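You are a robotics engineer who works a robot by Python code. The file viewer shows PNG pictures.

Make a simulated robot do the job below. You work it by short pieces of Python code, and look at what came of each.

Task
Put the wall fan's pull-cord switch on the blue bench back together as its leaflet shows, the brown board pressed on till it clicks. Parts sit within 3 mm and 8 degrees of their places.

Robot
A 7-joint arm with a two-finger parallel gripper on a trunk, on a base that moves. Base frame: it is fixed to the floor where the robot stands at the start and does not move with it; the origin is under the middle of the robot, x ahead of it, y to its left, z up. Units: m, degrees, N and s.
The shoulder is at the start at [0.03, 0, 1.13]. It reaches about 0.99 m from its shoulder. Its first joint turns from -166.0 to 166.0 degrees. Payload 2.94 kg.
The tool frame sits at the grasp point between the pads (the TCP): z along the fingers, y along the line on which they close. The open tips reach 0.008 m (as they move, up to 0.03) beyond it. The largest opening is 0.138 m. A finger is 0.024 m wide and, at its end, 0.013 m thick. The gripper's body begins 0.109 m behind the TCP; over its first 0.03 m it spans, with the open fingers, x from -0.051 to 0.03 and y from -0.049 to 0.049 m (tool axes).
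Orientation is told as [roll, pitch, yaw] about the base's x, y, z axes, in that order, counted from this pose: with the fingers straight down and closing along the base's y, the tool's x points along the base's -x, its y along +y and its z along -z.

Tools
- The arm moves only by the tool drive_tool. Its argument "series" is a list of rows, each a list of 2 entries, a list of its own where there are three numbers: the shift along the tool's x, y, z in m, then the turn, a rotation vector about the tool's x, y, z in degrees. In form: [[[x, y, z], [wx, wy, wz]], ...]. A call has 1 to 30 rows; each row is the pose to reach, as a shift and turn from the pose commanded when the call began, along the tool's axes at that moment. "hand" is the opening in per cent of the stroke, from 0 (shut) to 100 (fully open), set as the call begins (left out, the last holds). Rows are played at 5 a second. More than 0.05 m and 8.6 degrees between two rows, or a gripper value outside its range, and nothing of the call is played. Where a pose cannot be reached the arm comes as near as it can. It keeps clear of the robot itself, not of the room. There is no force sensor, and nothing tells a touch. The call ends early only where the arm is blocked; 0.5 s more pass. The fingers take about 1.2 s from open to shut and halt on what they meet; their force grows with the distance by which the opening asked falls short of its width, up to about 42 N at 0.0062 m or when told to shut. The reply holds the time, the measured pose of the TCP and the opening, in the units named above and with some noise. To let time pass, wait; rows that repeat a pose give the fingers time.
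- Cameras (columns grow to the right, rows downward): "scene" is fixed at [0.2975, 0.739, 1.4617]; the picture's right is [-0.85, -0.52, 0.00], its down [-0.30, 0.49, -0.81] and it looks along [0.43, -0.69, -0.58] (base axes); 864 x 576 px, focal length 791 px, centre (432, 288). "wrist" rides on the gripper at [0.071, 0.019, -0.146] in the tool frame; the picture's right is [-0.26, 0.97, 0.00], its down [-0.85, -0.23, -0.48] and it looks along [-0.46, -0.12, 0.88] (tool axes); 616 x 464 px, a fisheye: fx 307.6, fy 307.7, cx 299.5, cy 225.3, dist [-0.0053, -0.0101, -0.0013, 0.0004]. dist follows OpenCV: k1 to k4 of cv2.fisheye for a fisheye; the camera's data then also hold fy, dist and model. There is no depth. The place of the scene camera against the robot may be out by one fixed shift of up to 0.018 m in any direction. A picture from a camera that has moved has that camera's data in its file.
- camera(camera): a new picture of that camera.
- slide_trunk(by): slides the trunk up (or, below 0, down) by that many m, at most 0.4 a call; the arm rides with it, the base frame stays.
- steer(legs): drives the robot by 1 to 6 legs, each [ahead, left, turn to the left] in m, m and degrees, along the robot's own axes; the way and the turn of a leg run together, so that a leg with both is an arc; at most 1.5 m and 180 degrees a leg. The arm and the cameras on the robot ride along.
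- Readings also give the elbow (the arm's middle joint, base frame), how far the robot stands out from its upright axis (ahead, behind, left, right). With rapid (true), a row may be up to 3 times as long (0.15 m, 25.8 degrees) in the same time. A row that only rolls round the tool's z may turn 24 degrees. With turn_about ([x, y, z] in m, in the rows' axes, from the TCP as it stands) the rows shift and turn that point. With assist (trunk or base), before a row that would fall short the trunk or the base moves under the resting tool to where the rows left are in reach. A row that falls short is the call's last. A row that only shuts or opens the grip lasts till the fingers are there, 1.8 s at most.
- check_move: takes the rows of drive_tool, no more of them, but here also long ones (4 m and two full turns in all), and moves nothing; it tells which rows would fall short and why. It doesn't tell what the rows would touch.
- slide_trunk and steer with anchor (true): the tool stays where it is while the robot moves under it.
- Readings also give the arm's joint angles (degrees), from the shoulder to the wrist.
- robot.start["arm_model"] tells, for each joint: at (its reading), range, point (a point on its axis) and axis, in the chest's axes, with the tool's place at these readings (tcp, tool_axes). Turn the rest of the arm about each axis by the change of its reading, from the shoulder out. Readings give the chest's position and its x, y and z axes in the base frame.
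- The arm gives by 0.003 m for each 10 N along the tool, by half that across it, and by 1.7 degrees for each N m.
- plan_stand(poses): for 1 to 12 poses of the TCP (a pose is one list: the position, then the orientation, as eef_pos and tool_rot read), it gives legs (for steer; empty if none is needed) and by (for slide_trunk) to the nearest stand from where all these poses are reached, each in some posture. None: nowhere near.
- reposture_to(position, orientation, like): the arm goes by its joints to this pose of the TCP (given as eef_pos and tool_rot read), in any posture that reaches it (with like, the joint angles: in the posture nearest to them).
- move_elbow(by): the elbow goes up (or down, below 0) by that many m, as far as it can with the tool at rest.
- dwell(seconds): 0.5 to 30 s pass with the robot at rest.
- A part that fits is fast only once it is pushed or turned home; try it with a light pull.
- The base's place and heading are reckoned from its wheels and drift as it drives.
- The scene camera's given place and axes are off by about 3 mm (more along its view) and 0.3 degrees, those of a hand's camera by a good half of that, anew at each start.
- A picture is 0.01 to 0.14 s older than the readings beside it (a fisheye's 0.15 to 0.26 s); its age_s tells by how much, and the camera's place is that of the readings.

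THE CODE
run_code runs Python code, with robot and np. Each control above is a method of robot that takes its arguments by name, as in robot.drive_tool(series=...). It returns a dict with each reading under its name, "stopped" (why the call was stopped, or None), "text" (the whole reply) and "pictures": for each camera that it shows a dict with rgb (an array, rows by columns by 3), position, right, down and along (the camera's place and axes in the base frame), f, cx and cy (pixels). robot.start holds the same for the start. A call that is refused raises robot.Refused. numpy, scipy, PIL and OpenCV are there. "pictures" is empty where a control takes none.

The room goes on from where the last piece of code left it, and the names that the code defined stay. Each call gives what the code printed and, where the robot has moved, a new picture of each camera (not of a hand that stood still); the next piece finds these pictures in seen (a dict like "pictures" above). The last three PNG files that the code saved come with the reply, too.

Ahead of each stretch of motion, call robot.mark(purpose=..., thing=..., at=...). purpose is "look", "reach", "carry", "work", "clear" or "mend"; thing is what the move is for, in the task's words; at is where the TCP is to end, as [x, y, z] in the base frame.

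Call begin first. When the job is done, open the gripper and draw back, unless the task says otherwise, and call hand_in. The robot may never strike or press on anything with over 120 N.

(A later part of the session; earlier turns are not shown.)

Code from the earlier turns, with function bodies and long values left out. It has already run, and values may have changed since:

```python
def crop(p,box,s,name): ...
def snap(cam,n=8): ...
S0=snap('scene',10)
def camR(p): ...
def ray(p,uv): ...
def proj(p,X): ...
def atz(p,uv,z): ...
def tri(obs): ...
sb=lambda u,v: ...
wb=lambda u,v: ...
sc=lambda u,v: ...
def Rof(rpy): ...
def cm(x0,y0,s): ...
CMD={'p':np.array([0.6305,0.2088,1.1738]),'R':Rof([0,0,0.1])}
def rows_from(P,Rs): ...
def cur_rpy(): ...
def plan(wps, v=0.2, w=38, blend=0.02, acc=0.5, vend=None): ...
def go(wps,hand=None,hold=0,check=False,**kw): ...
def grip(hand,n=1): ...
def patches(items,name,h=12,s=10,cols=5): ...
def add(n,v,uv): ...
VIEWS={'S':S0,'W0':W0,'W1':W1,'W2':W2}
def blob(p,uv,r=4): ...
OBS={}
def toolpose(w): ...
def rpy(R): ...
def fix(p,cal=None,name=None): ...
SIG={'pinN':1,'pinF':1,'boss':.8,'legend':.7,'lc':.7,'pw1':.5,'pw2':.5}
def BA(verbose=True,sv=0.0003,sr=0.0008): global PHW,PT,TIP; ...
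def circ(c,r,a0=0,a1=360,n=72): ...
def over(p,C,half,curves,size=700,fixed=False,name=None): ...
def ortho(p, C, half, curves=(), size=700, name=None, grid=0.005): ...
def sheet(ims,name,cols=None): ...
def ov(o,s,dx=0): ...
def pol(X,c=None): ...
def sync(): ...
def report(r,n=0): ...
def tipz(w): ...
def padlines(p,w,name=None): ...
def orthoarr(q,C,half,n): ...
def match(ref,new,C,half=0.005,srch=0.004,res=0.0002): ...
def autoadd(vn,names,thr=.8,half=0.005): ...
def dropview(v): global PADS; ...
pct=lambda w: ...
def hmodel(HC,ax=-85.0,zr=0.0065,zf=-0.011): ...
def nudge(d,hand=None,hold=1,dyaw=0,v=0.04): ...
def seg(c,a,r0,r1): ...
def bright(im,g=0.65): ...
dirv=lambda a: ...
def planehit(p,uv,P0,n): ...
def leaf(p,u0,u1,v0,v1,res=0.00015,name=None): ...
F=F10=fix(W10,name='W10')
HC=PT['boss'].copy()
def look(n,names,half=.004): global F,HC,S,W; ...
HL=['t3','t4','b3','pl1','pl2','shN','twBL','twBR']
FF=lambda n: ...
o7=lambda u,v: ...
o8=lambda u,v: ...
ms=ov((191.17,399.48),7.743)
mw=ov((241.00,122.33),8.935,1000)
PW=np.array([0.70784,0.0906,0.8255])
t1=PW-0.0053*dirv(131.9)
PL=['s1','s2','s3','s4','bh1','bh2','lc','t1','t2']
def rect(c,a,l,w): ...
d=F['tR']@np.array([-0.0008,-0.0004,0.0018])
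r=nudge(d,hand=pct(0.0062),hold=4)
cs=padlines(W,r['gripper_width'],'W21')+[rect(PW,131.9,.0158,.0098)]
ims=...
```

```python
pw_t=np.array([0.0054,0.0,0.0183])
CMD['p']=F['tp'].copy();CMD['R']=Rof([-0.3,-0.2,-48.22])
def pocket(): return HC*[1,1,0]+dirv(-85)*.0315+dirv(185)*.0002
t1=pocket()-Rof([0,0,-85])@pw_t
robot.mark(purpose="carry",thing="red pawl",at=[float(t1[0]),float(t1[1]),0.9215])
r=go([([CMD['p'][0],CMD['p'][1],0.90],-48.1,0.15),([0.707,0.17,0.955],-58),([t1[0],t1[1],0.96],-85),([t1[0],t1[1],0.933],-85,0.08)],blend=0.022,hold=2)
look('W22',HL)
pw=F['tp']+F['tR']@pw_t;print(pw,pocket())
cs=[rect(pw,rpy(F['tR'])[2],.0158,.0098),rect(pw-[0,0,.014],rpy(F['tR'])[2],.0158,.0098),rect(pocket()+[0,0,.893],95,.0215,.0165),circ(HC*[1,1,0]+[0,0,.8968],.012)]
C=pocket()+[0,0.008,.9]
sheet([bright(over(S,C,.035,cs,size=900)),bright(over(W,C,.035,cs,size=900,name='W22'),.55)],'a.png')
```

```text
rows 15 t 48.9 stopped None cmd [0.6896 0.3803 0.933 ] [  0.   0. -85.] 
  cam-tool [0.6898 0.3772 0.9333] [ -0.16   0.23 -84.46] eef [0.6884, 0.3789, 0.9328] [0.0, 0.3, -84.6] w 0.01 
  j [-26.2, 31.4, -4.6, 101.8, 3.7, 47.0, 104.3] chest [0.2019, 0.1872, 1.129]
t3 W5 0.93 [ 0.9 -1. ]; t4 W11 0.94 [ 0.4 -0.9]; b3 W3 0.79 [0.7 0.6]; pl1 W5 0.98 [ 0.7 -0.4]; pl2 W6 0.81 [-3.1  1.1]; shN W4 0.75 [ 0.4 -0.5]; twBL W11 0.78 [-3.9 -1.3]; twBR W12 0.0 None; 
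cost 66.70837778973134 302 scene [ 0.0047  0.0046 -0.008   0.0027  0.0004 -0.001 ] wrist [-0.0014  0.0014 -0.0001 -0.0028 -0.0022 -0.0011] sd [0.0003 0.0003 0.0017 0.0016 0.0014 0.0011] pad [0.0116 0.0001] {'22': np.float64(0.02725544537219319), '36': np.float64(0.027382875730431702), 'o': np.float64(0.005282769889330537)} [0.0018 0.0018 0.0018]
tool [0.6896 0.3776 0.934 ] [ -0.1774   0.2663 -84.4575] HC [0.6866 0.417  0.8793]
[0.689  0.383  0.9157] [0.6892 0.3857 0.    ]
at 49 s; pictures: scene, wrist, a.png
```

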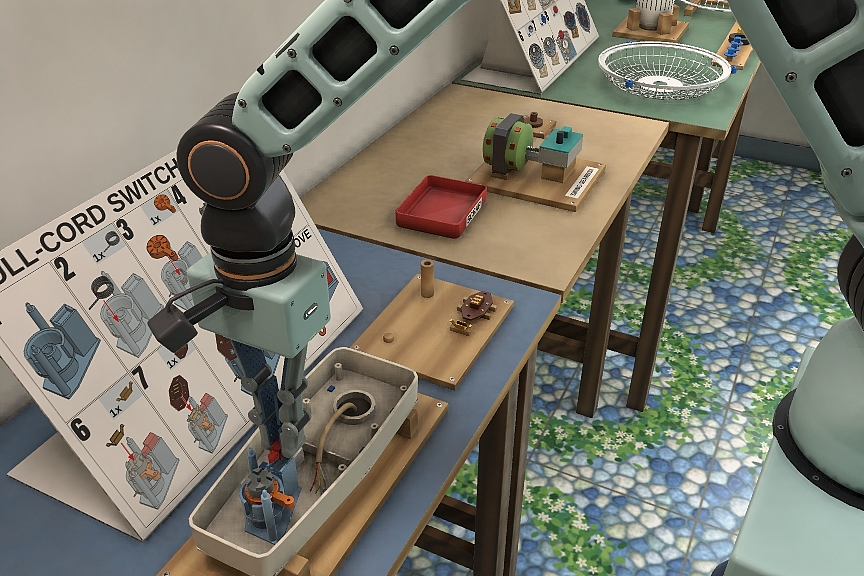

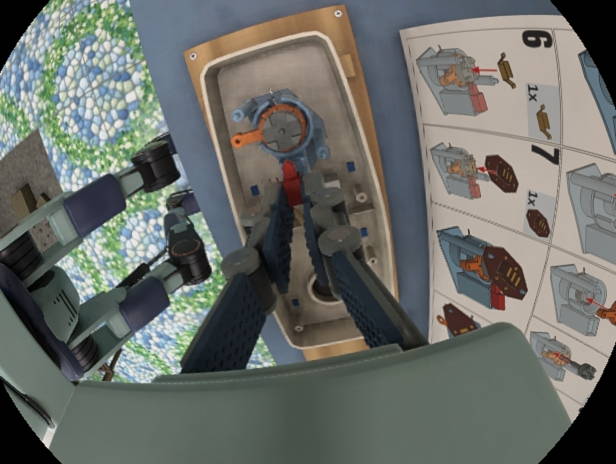

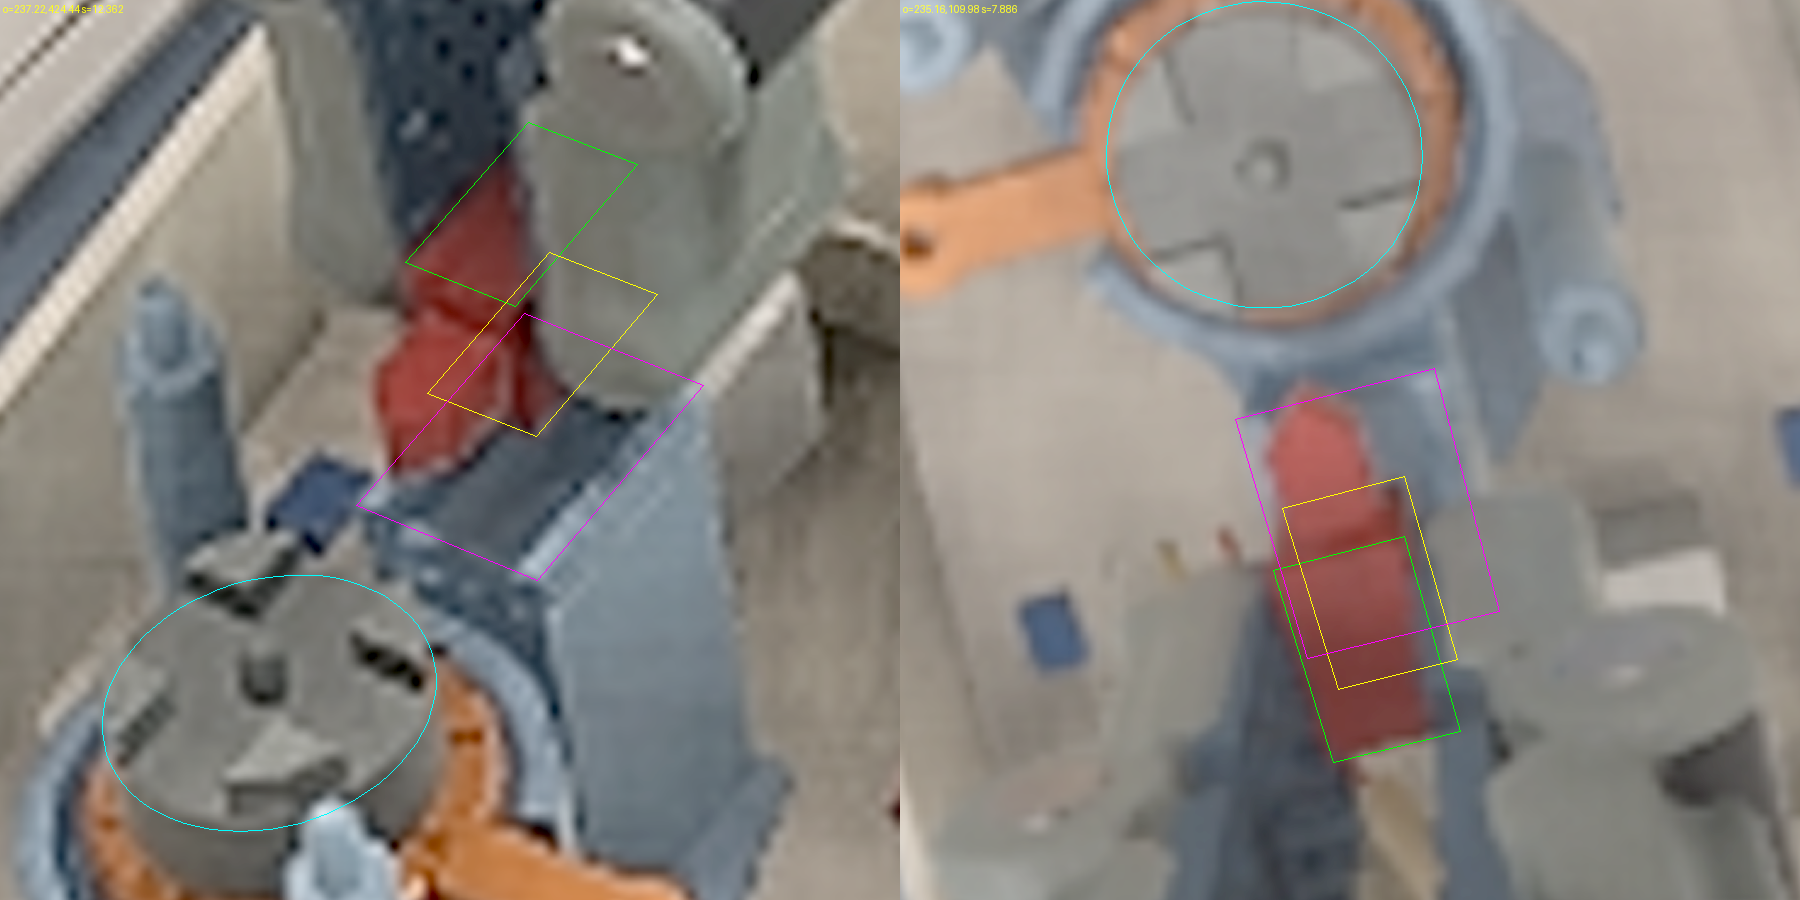

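```python
OBS['pl2'].pop('W22');OBS['twBL'].pop('W22')
ms=ov((237.22,424.44),12.362);mw=ov((235.16,109.98),7.886,900)
add('pinF','W22',mw(1590,352));add('shF','W22',mw(1591,333));add('shF','S',ms(168,352));SIG['shF']=.5
add('rp2','W22',mw(1262,172));add('rp2','S',ms(260,640));SIG['rp2']=.6
BA(False,sv=0.001,sr=0.0015);F=F22=fix(W22,name='W22');HC=PT['boss'].copy();FS=fix(S0)
for n in('pinF','shF','shN','pinN','rp2'): print(n,pol(PT[n]))
pw=F['tp']+F['tR']@pw_t;print(F['tp'],pw,pocket())
sheet([bright(ortho(W22,[HC[0]-.005,HC[1]-0.005,z],.035,[circ(HC,.012),seg(HC,5,-.036,.02),seg(HC,95,-.05,.03),seg(HC,-35,-.035,.035)],size=900,name='W22',grid=0),.8) for z in(.9003,.888)],'a.png')
```

```text
Traceback (most recent call last):
  File "code47", line 1, in <module>
    OBS['pl2'].pop('W22');OBS['twBL'].pop('W22')
                          ~~~~~~~~~~~~~~~^^^^^^^
KeyError: 'W22'
at 49 s; pictures: none, as the robot has not moved
```

```python
ms=ov((237.22,424.44),12.362);mw=ov((235.16,109.98),7.886,900)
add('pinF','W22',mw(1590,352));add('shF','W22',mw(1591,333));add('shF','S',ms(168,352));SIG['shF']=.5
add('rp2','W22',mw(1262,172));add('rp2','S',ms(260,640));SIG['rp2']=.6
BA(False,sv=0.001,sr=0.0015);F=F22=fix(W22,name='W22');HC=PT['boss'].copy();FS=fix(S0)
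for n in('pinF','shF','shN','pinN','rp2'): print(n,pol(PT[n]))
pw=F['tp']+F['tR']@pw_t;print(F['tp'],pw,pocket())
sheet([bright(ortho(W22,[HC[0]-.005,HC[1]-0.005,z],.035,[circ(HC,.012),seg(HC,5,-.036,.02),seg(HC,95,-.05,.03),seg(HC,-35,-.035,.035)],size=900,name='W22',grid=0),.8) for z in(.9003,.888)],'a.png')
```

```text
cost 54.65288331538386 304 scene [ 0.0045  0.0048 -0.0079  0.0027  0.0005 -0.0008] wrist [-0.0015  0.0014 -0.0001 -0.0029 -0.0021 -0.0011] sd [0.0003 0.0003 0.0017 0.0016 0.0014 0.0011] pad [0.0116 0.0001] {'22': np.float64(0.027323069665958113), '36': np.float64(0.027414997318961142), 'o': np.float64(0.005306190666069927)} [0.0018 0.0018 0.0018]
pinF r=26.1 a=-35.2 X=[0.708  0.402  0.9134]
shF r=26.6 a=-34.9 X=[0.7084 0.4019 0.9071]
shN r=26.9 a=145.0 X=[0.6646 0.4325 0.907 ]
pinN r=27.1 a=146.6 X=[0.664  0.432  0.9131]
rp2 r=0.0 a=175.8 X=[0.6866 0.4171 0.9032]
[0.6893 0.3777 0.934 ] [0.6887 0.3831 0.9158] [0.6892 0.3857 0.    ]
at 49 s; pictures: a.png
```

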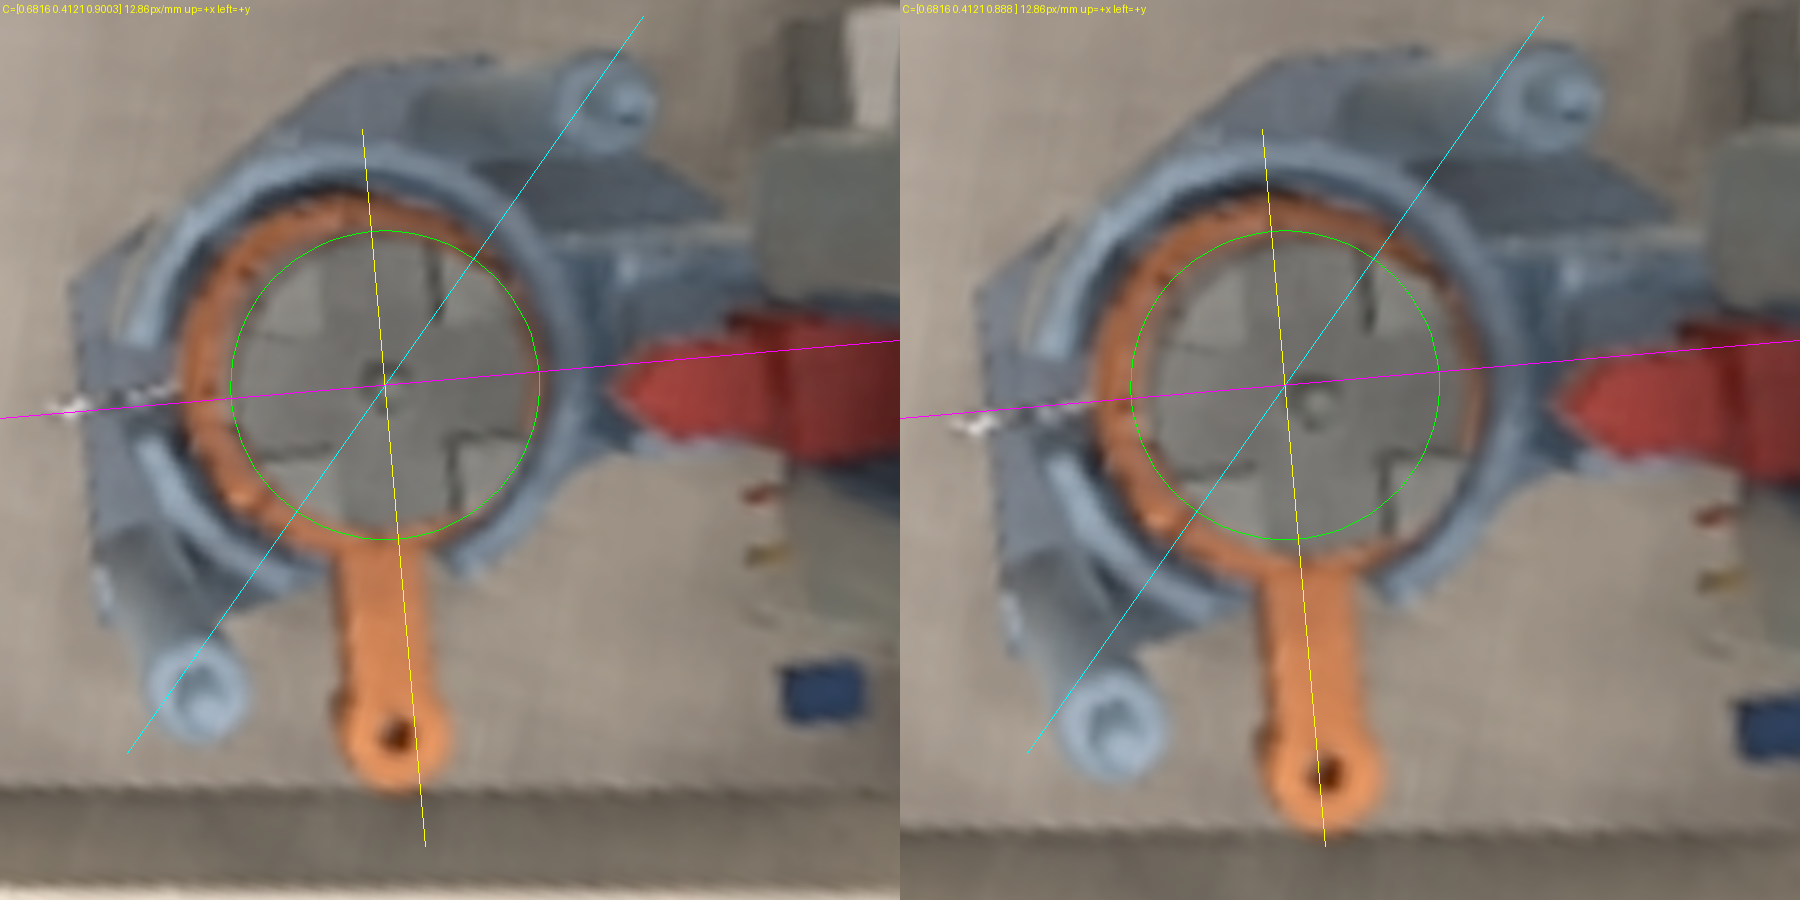

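```python
CMD['p']=F['tp'].copy();CMD['R']=Rof([-0.08,0.27,-84.52])
t1=pocket()-Rof([0,0,-85])@pw_t
r=go([([t1[0],t1[1],0.931],-85,0.03),([t1[0],t1[1],0.9268],-85,0.02)],blend=0.002,hold=2)
HL=['t3','t4','pl1','shN','shF','rp2']
look('W23',HL)
pw=F['tp']+F['tR']@pw_t;print(pw,pocket())
cs=[rect(pw,rpy(F['tR'])[2],.0158,.0098),rect(pw-[0,0,.014],rpy(F['tR'])[2],.0158,.0098),rect(pocket()+[0,0,.893],95,.0215,.0165),circ(HC*[1,1,0]+[0,0,.8968],.012)]
sheet([bright(over(S,C,.03,cs,size=900)),bright(over(W,C,.03,cs,size=900,name='W23'),.55)],'a.png')
```

```text
rows 4 t 49.8 stopped None cmd [0.6897 0.3803 0.9268] [  0.   0. -85.] 
  cam-tool [0.6899 0.3813 0.9265] [  0.04  -0.2  -85.02] eef [0.6885, 0.3816, 0.9261] [0.1, -0.2, -85.1] w 0.01 
  j [-27.0, 32.2, -5.0, 101.9, 3.4, 46.0, 105.5] chest [0.202, 0.1871, 1.129]
t3 W5 0.93 [1.  0.8]; t4 W11 0.94 [1.  0.5]; pl1 W5 0.93 [0.9 0.8]; shN W4 0.58 [0.6 1.1]; shF W22 0.68 [0.9 0.7]; rp2 W22 0.82 [0.9 1.1]; 
cost 55.511274555239126 312 scene [ 0.0045  0.005  -0.0078  0.0026  0.0005 -0.0009] wrist [-0.0015  0.0014 -0.0001 -0.0029 -0.0021 -0.001 ] sd [0.0003 0.0003 0.0017 0.0016 0.0014 0.0011] pad [0.0116 0.0001] {'22': np.float64(0.027339838064084326), '36': np.float64(0.027420535778242206), 'o': np.float64(0.005305619651158229)} [0.0018 0.0018 0.0017]
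tool [0.6891 0.3805 0.9268] [  0.0366  -0.2029 -85.0068] HC [0.6867 0.4171 0.8792]
[0.6887 0.3859 0.9085] [0.6892 0.3857 0.    ]
at 50 s; pictures: scene, wrist, a.png
```

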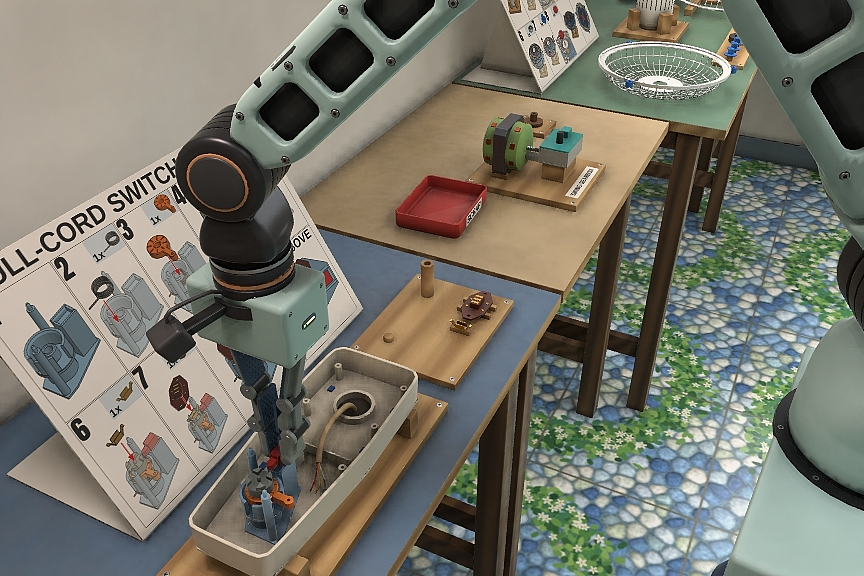

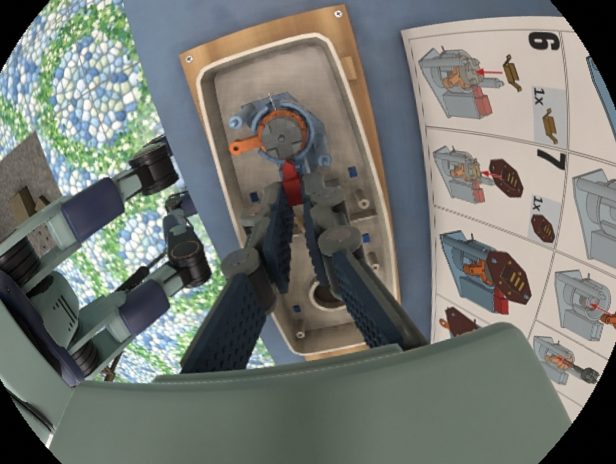

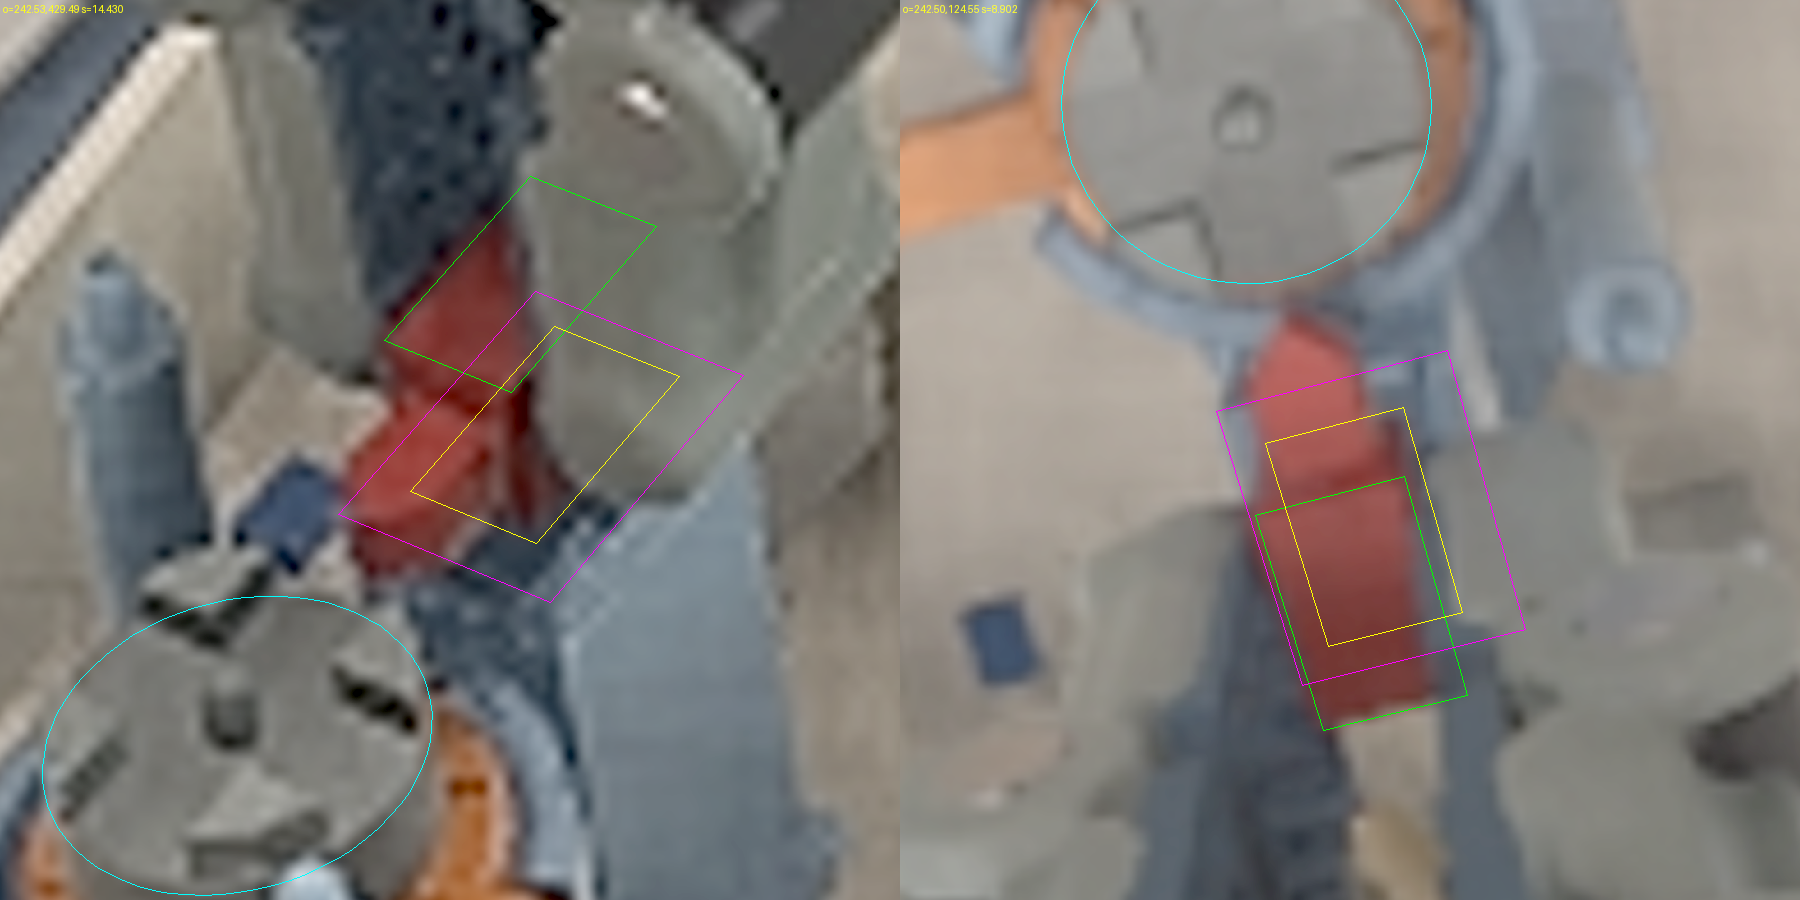

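```python
CMD['p']=F['tp'].copy()
t1=F['tp']+[0.0006,-0.0002,0]
r=go([([t1[0],t1[1],0.9258],-85,0.015),([t1[0],t1[1],0.9208],-85,0.015)],blend=0.001,hold=2)
look('W24',HL)
pw=F['tp']+F['tR']@pw_t;print(pw,pocket())
cs=[rect(pw,rpy(F['tR'])[2],.0158,.0098),rect(pw-[0,0,.014],rpy(F['tR'])[2],.0158,.0098),rect(pocket()+[0,0,.893],95,.0215,.0165),circ(HC*[1,1,0]+[0,0,.8968],.012)]
sheet([bright(over(S,C,.03,cs,size=900)),bright(over(W,C,.03,cs,size=900,name='W24'),.55)],'a.png')
```

```text
rows 5 t 50.9 stopped None cmd [0.6897 0.3803 0.9208] [  0.   0. -85.] 
  cam-tool [0.6907 0.3811 0.9212] [  0.01  -0.2  -85.05] eef [0.6902, 0.3818, 0.9214] [0.0, -0.2, -85.1] w 0.01 
  j [-27.0, 32.9, -5.0, 101.6, 3.5, 45.7, 105.4] chest [0.2016, 0.1869, 1.1291]
t3 W5 0.91 [0.7 0.2]; t4 W11 0.95 [ 0.7 -0.1]; pl1 W23 0.96 [0.6 0.4]; shN W4 0.75 [0.4 0.3]; shF W22 0.87 [0.6 0.4]; rp2 W23 0.84 [0.7 0.4]; 
cost 55.94180794140625 322 scene [ 0.0045  0.0051 -0.0078  0.0026  0.0005 -0.0009] wrist [-0.0015  0.0014 -0.0001 -0.0029 -0.0021 -0.001 ] sd [0.0003 0.0003 0.0017 0.0016 0.0014 0.0011] pad [0.0116 0.0001] {'22': np.float64(0.027346125549287885), '36': np.float64(0.027419792005441465), 'o': np.float64(0.005301475171836022)} [0.0018 0.0018 0.0017]
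tool [0.6901 0.3808 0.9215] [  0.0126  -0.1884 -85.0458] HC [0.6867 0.4172 0.8792]
[0.6897 0.3861 0.9032] [0.6893 0.3858 0.    ]
at 51 s; pictures: scene, wrist, a.png
```

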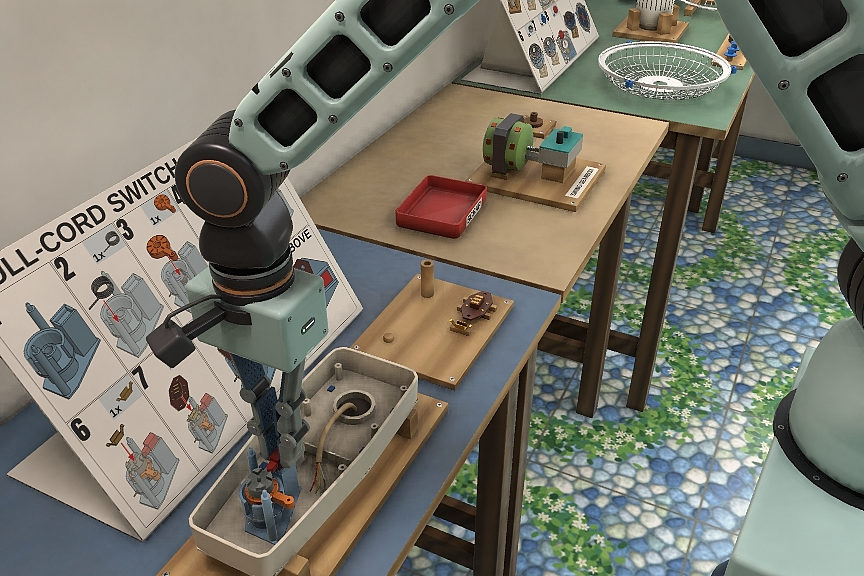

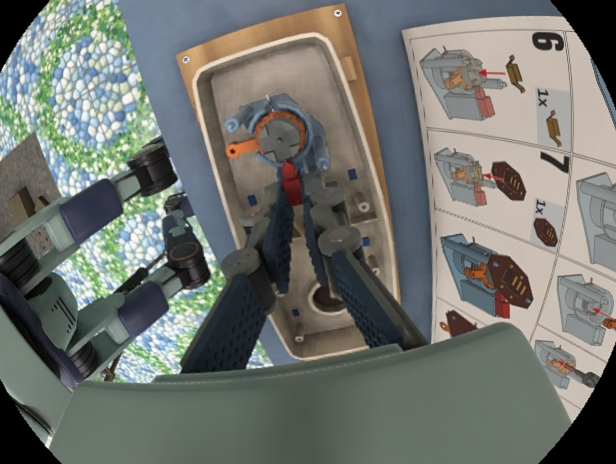

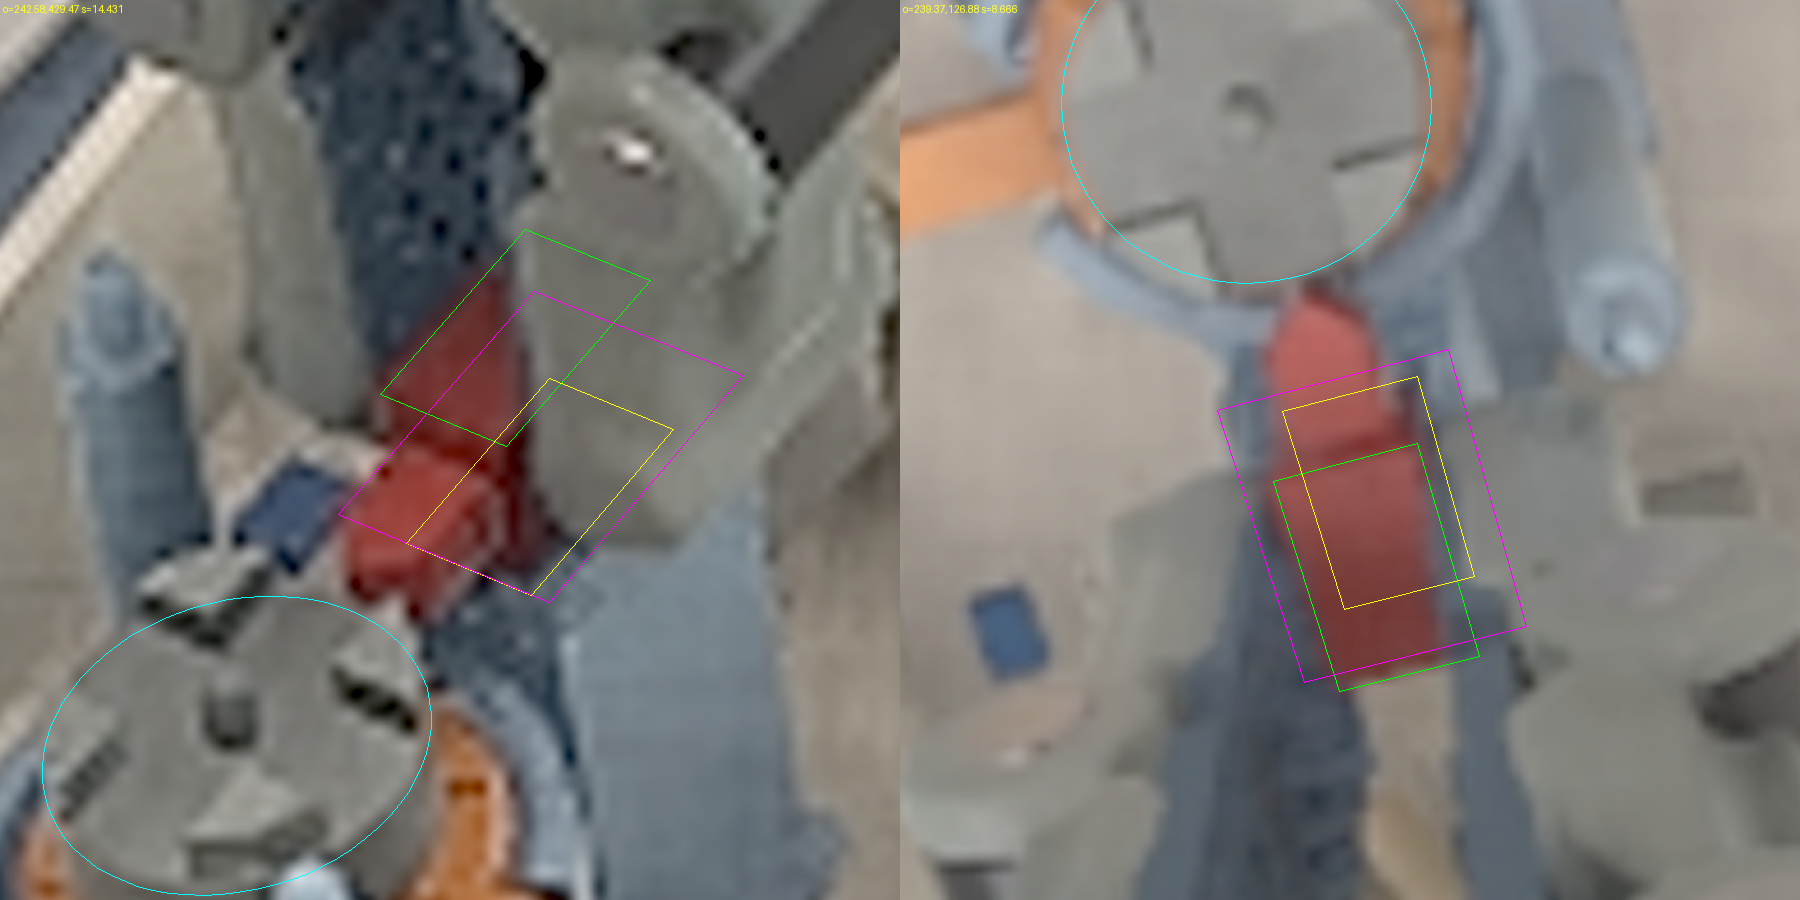

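```python
robot.mark(purpose="clear",thing="red pawl",at=list(map(float,F['tp'])))
r=grip(pct(0.018),3)
look('W25',HL)
cs=[rect(pocket()+[0,0,.9032],95,.0158,.0098),rect(pocket()+[0,0,.893],95,.0215,.0165)]
sheet([bright(over(S,C,.03,cs,size=700)),bright(over(W,C,.03,cs,size=700,name='W25'),.55)],'a.png')
BC=np.array([0.689,0.042,0.822])
ims=[bright(over(VIEWS[n],BC,.022,[],size=600,name=n),.7) for n in('S','W2','W3','W7','W8','W13')]
sheet(ims,'b.png',3)
ims=[bright(ortho(VIEWS[n],BC,.02,size=600,name=n),.7) for n in('S','W2','W3','W7','W8','W13')]
sheet(ims,'c.png',3)
```

```text
rows 3 t 51.9 stopped None cmd [0.6897 0.3803 0.9208] [  0.   0. -85.] 
  cam-tool [0.6899 0.3811 0.9206] [  0.03  -0.07 -85.51] eef [0.6902, 0.3828, 0.9206] [0.0, -0.2, -85.6] w 0.0182 
  j [-27.1, 33.0, -5.1, 101.6, 3.6, 45.6, 105.9] chest [0.2019, 0.1871, 1.129]
t3 W5 0.92 [-0.7  0. ]; t4 W24 0.96 [-0.4  0.1]; pl1 W24 0.93 [-0.5 -0.1]; shN W4 0.66 [-1.  -0.1]; shF W24 0.81 [-0.7 -0.1]; rp2 W24 0.87 [-0.8 -0.3]; 
cost 56.2937934020432 332 scene [ 0.0044  0.005  -0.0077  0.0027  0.0005 -0.0008] wrist [-0.0015  0.0014 -0.0001 -0.0029 -0.0021 -0.001 ] sd [0.0003 0.0003 0.0017 0.0016 0.0014 0.0011] pad [0.0116 0.0001] {'22': np.float64(0.027347150900370976), '36': np.float64(0.027425868809130557), 'o': np.float64(0.005309096693973235)} [0.0018 0.0018 0.0017]
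tool [0.6905 0.3811 0.9203] [  0.0217  -0.0813 -85.4963] HC [0.6867 0.4172 0.8792]
at 52 s; pictures: scene, wrist, a.png, b.png, c.png
```

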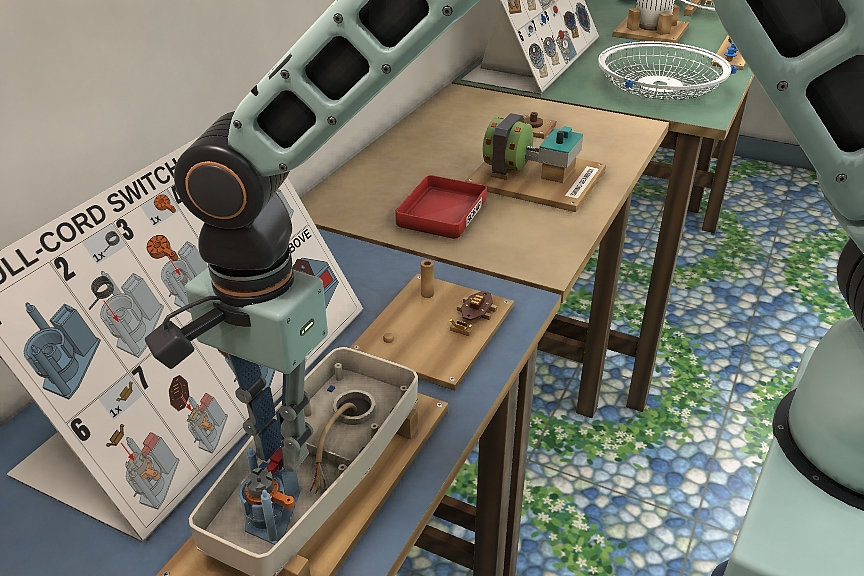

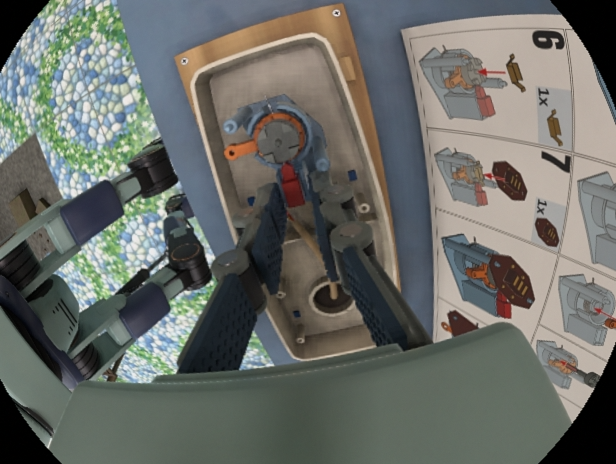

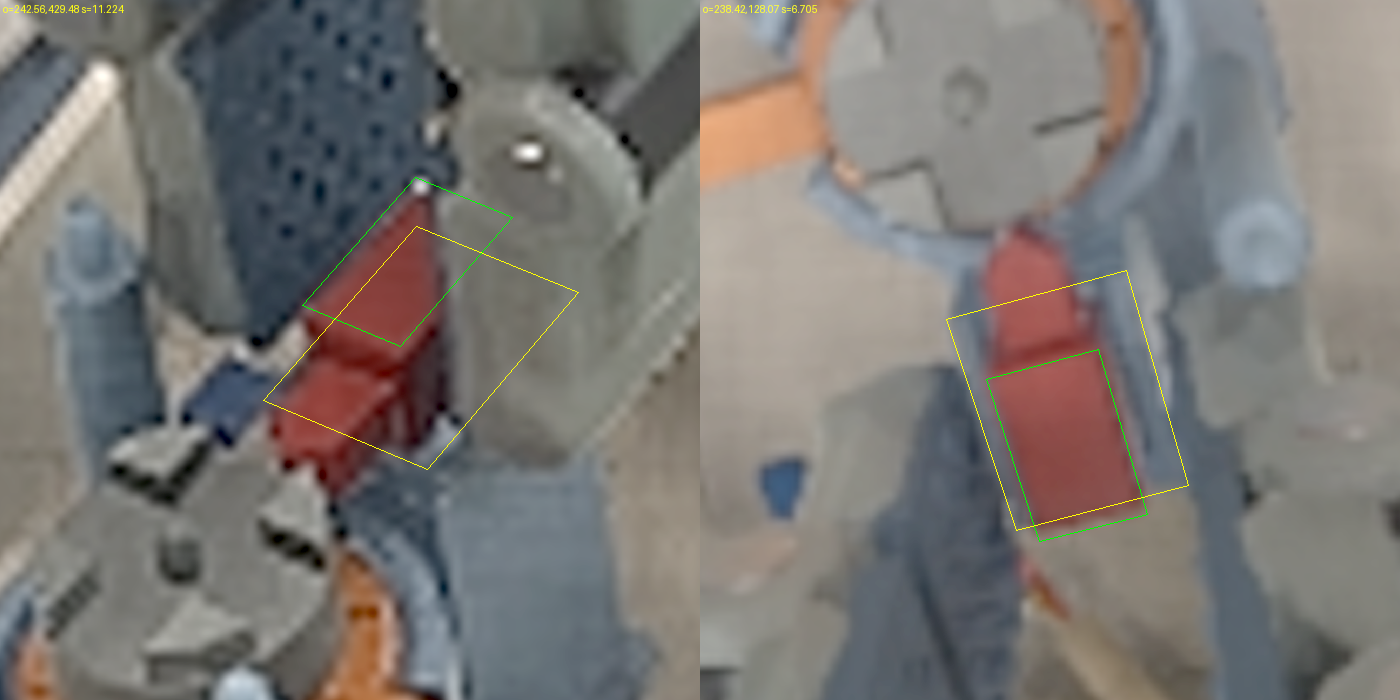

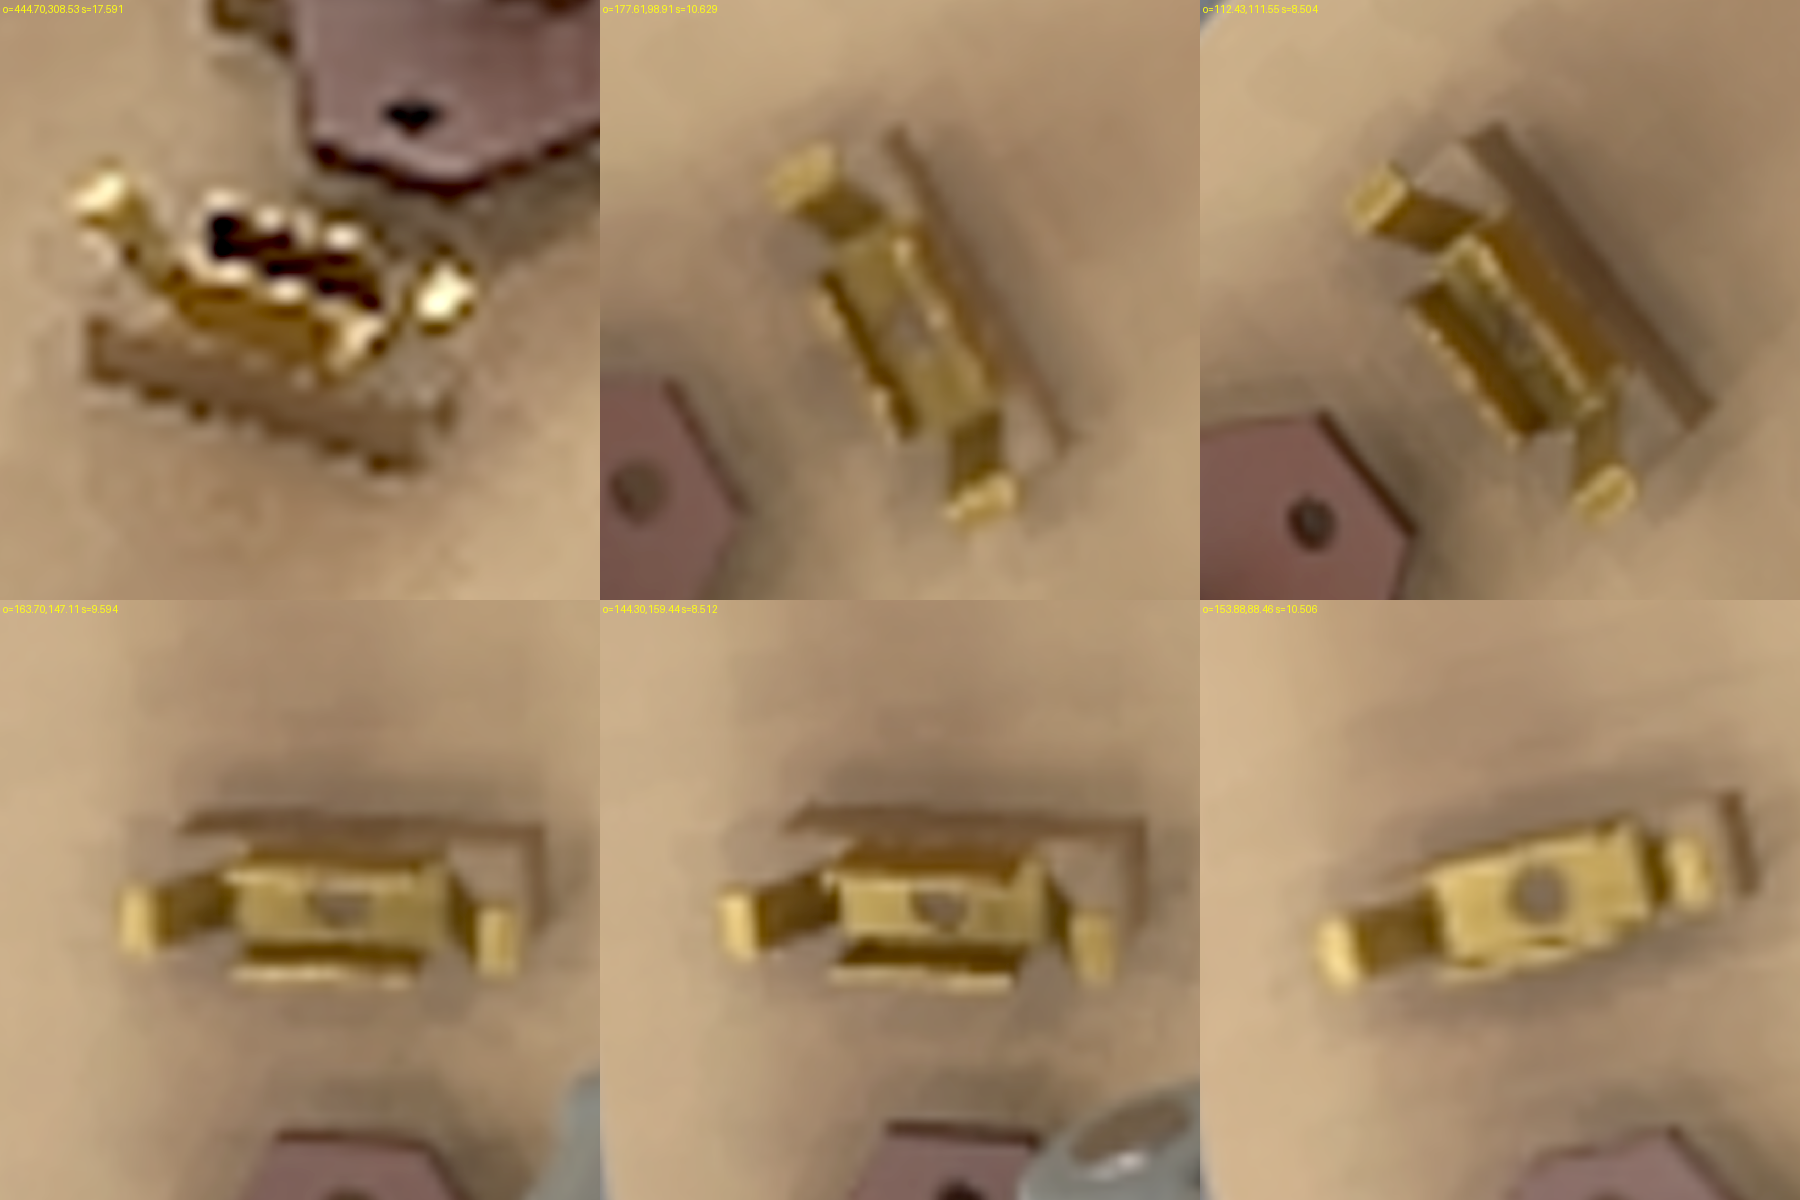

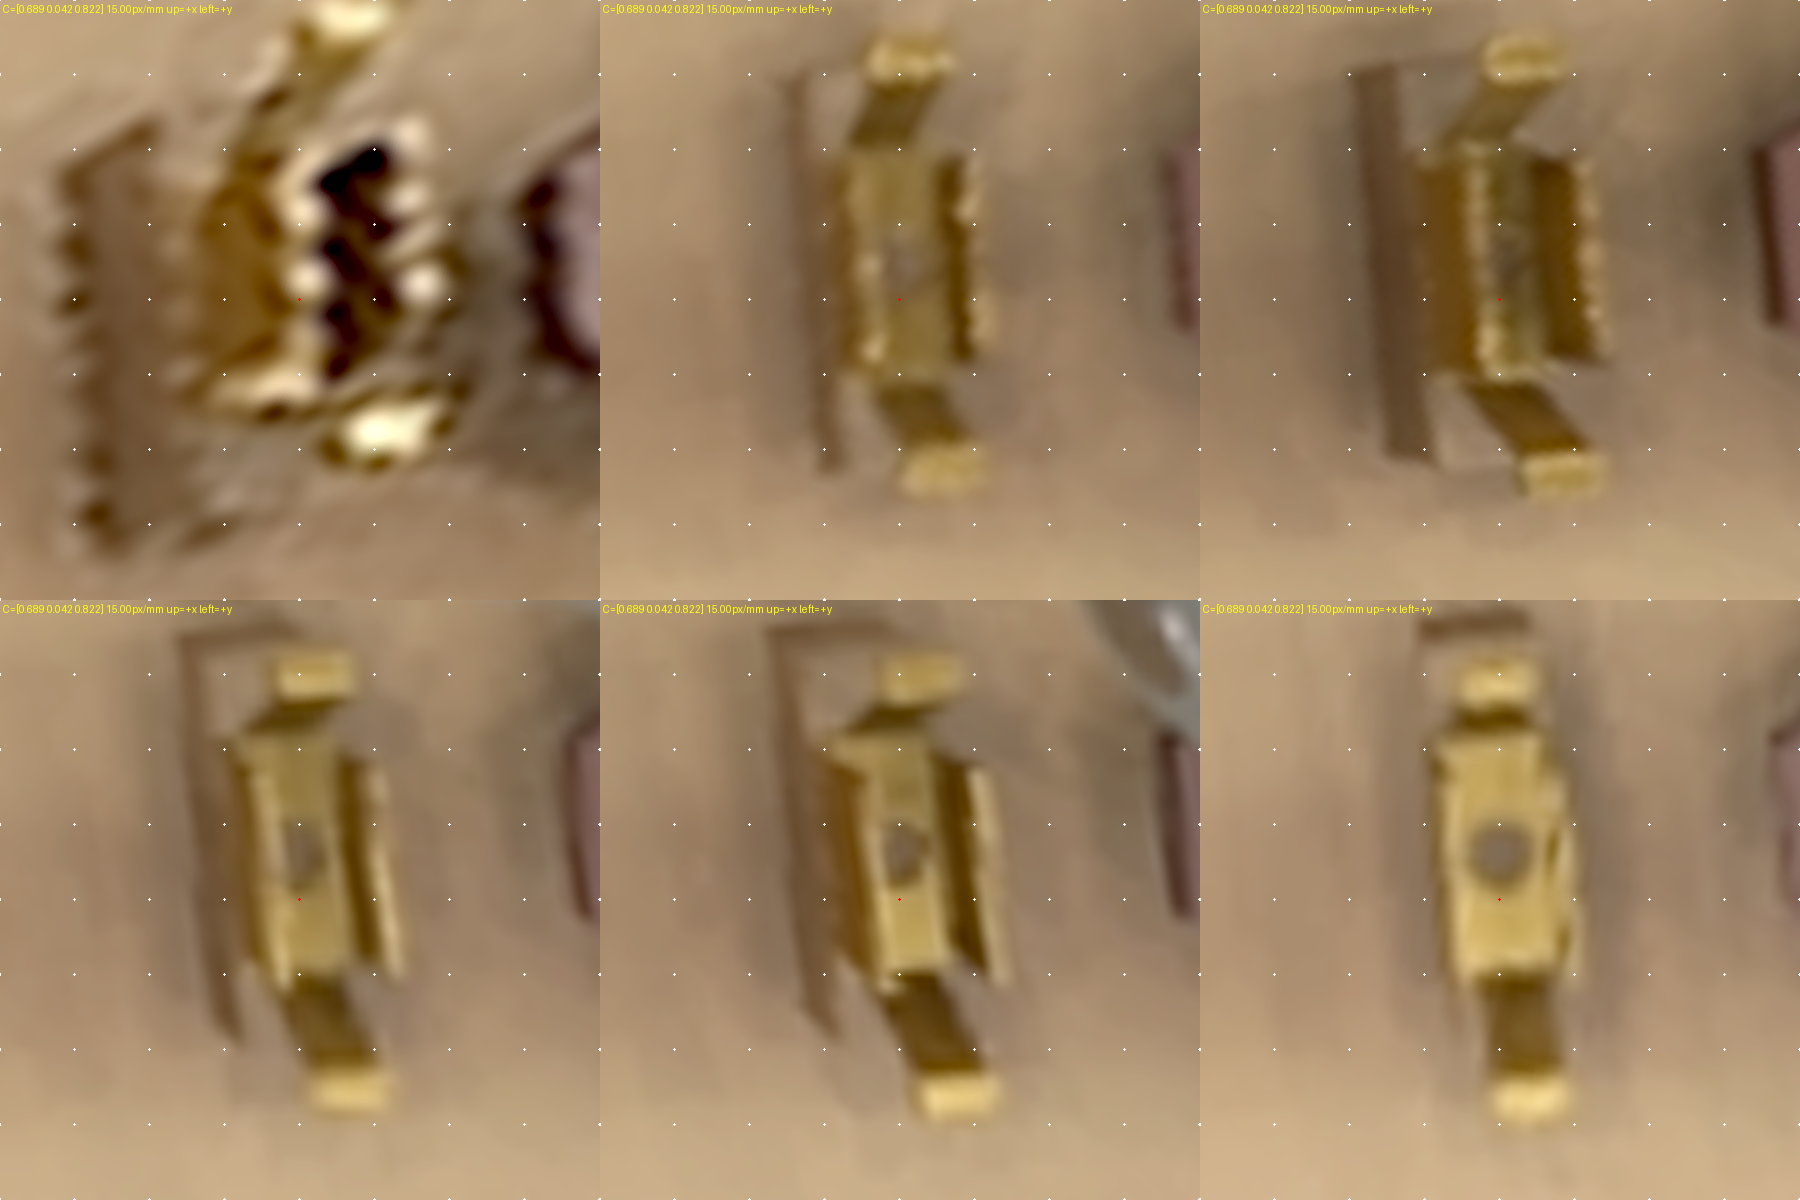

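```python
FS=fix(S0)
def og(C,k,size,dx,dy,n):
    def f(u,v):
        X=np.array([C[0]-(v-dy-size/2+.5)/k,C[1]-(u-dx-size/2+.5)/k,C[2]]); q=fix(VIEWS[n],name=n); return q,proj(q,X)
    return f
g={n:og(BC,15000,600,600*(i%3),600*(i//3),n) for i,n in enumerate(('S','W2','W3','W7','W8','W13'))}
for nm,obs in [('hole',[g['W2'](903,268),g['W7'](300,852),g['W8'](900,853),g['W13'](1500,855)]),
 ('tab+x',[g['S'](345,17),g['W2'](910,60),g['W3'](1525,58),g['W7'](313,675),g['W8'](921,677),g['W13'](1497,682)]),
 ('tab-x',[g['S'](385,432),g['W2'](944,470),g['W3'](1563,474),g['W7'](350,1090),g['W8'](960,1095),g['W13'](1532,1098)]),
 ('wall-y,+x',[g['S'](408,130),g['W2'](969,158),g['W3'](1585,158),g['W7'](375,768),g['W8'](980,768)]),
 ('wall-y,-x',[g['W2'](987,360),g['W3'](1605,365),g['W7'](397,975),g['W8'](1001,985),g['W13'](1577,985)])]:
    print(nm,*tri(obs))
ms=ov((242.58,429.47),14.431);mw=ov((239.37,126.88),8.666,900)
# lug corner heights from the scene picture: inner corner of the far lug, top and foot
for z in (.8968,.8995,.9003,.901,.902): print(z,pol(atz(FS,ms(292,765),z)),pol(atz(FS,ms(335,668),z)))
sheet([bright(ortho(S24,[HC[0],HC[1],z],.016,[rect(HC,5,.03,.009),rect(HC,95,.03,.009),circ(HC,.012)],size=600,grid=0)) for z in(.8968,.9,.901)],'a.png')
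```

```text
hole [0.6915 0.0414 0.8206] [array([0.3, 0.3]), array([-0.4, -0.1]), array([-0.2, -0.3]), array([0.1, 0.5])]
tab+x [0.7049 0.0427 0.8259] [array([ 0.5, -0.1]), array([0.3, 0.5]), array([ 0.1, -0.1]), array([0.1, 0. ]), array([ 0. , -0.4]), array([ 0.1, -0.2])]
tab-x [0.6778 0.0403 0.826 ] [array([ 0.2, -0.2]), array([-0.1,  0.2]), array([ 0. , -0.3]), array([-0.,  0.]), array([ 0. , -0.5]), array([ 0.2, -0. ])]
wall-y,+x [0.6984 0.0382 0.8248] [array([-0. ,  0.1]), array([-0.1,  0.4]), array([ 0.1, -0.1]), array([-0.1,  0. ]), array([-0.3, -0.2])]
wall-y,-x [0.6849 0.0373 0.8258] [array([-0.2,  0.2]), array([-0.,  0.]), array([-0.3, -0.3]), array([ 0.2, -0.1]), array([0.1, 0. ])]
0.8968 r=4.1 a=-172.8 X=[0.6827 0.4166 0.8968] r=8.0 a=-98.0 X=[0.6856 0.4093 0.8968]
0.8995 r=6.0 a=169.7 X=[0.6808 0.4182 0.8995] r=6.9 a=-115.4 X=[0.6837 0.4109 0.8995]
0.9003 r=6.6 a=166.5 X=[0.6803 0.4187 0.9003] r=6.8 a=-121.3 X=[0.6832 0.4114 0.9003]
0.901 r=7.2 a=164.2 X=[0.6798 0.4191 0.901 ] r=6.7 a=-126.7 X=[0.6827 0.4118 0.901 ]
0.902 r=8.0 a=161.5 X=[0.6791 0.4197 0.902 ] r=6.7 a=-134.6 X=[0.682  0.4124 0.902 ]
at 52 s; pictures: a.png
```

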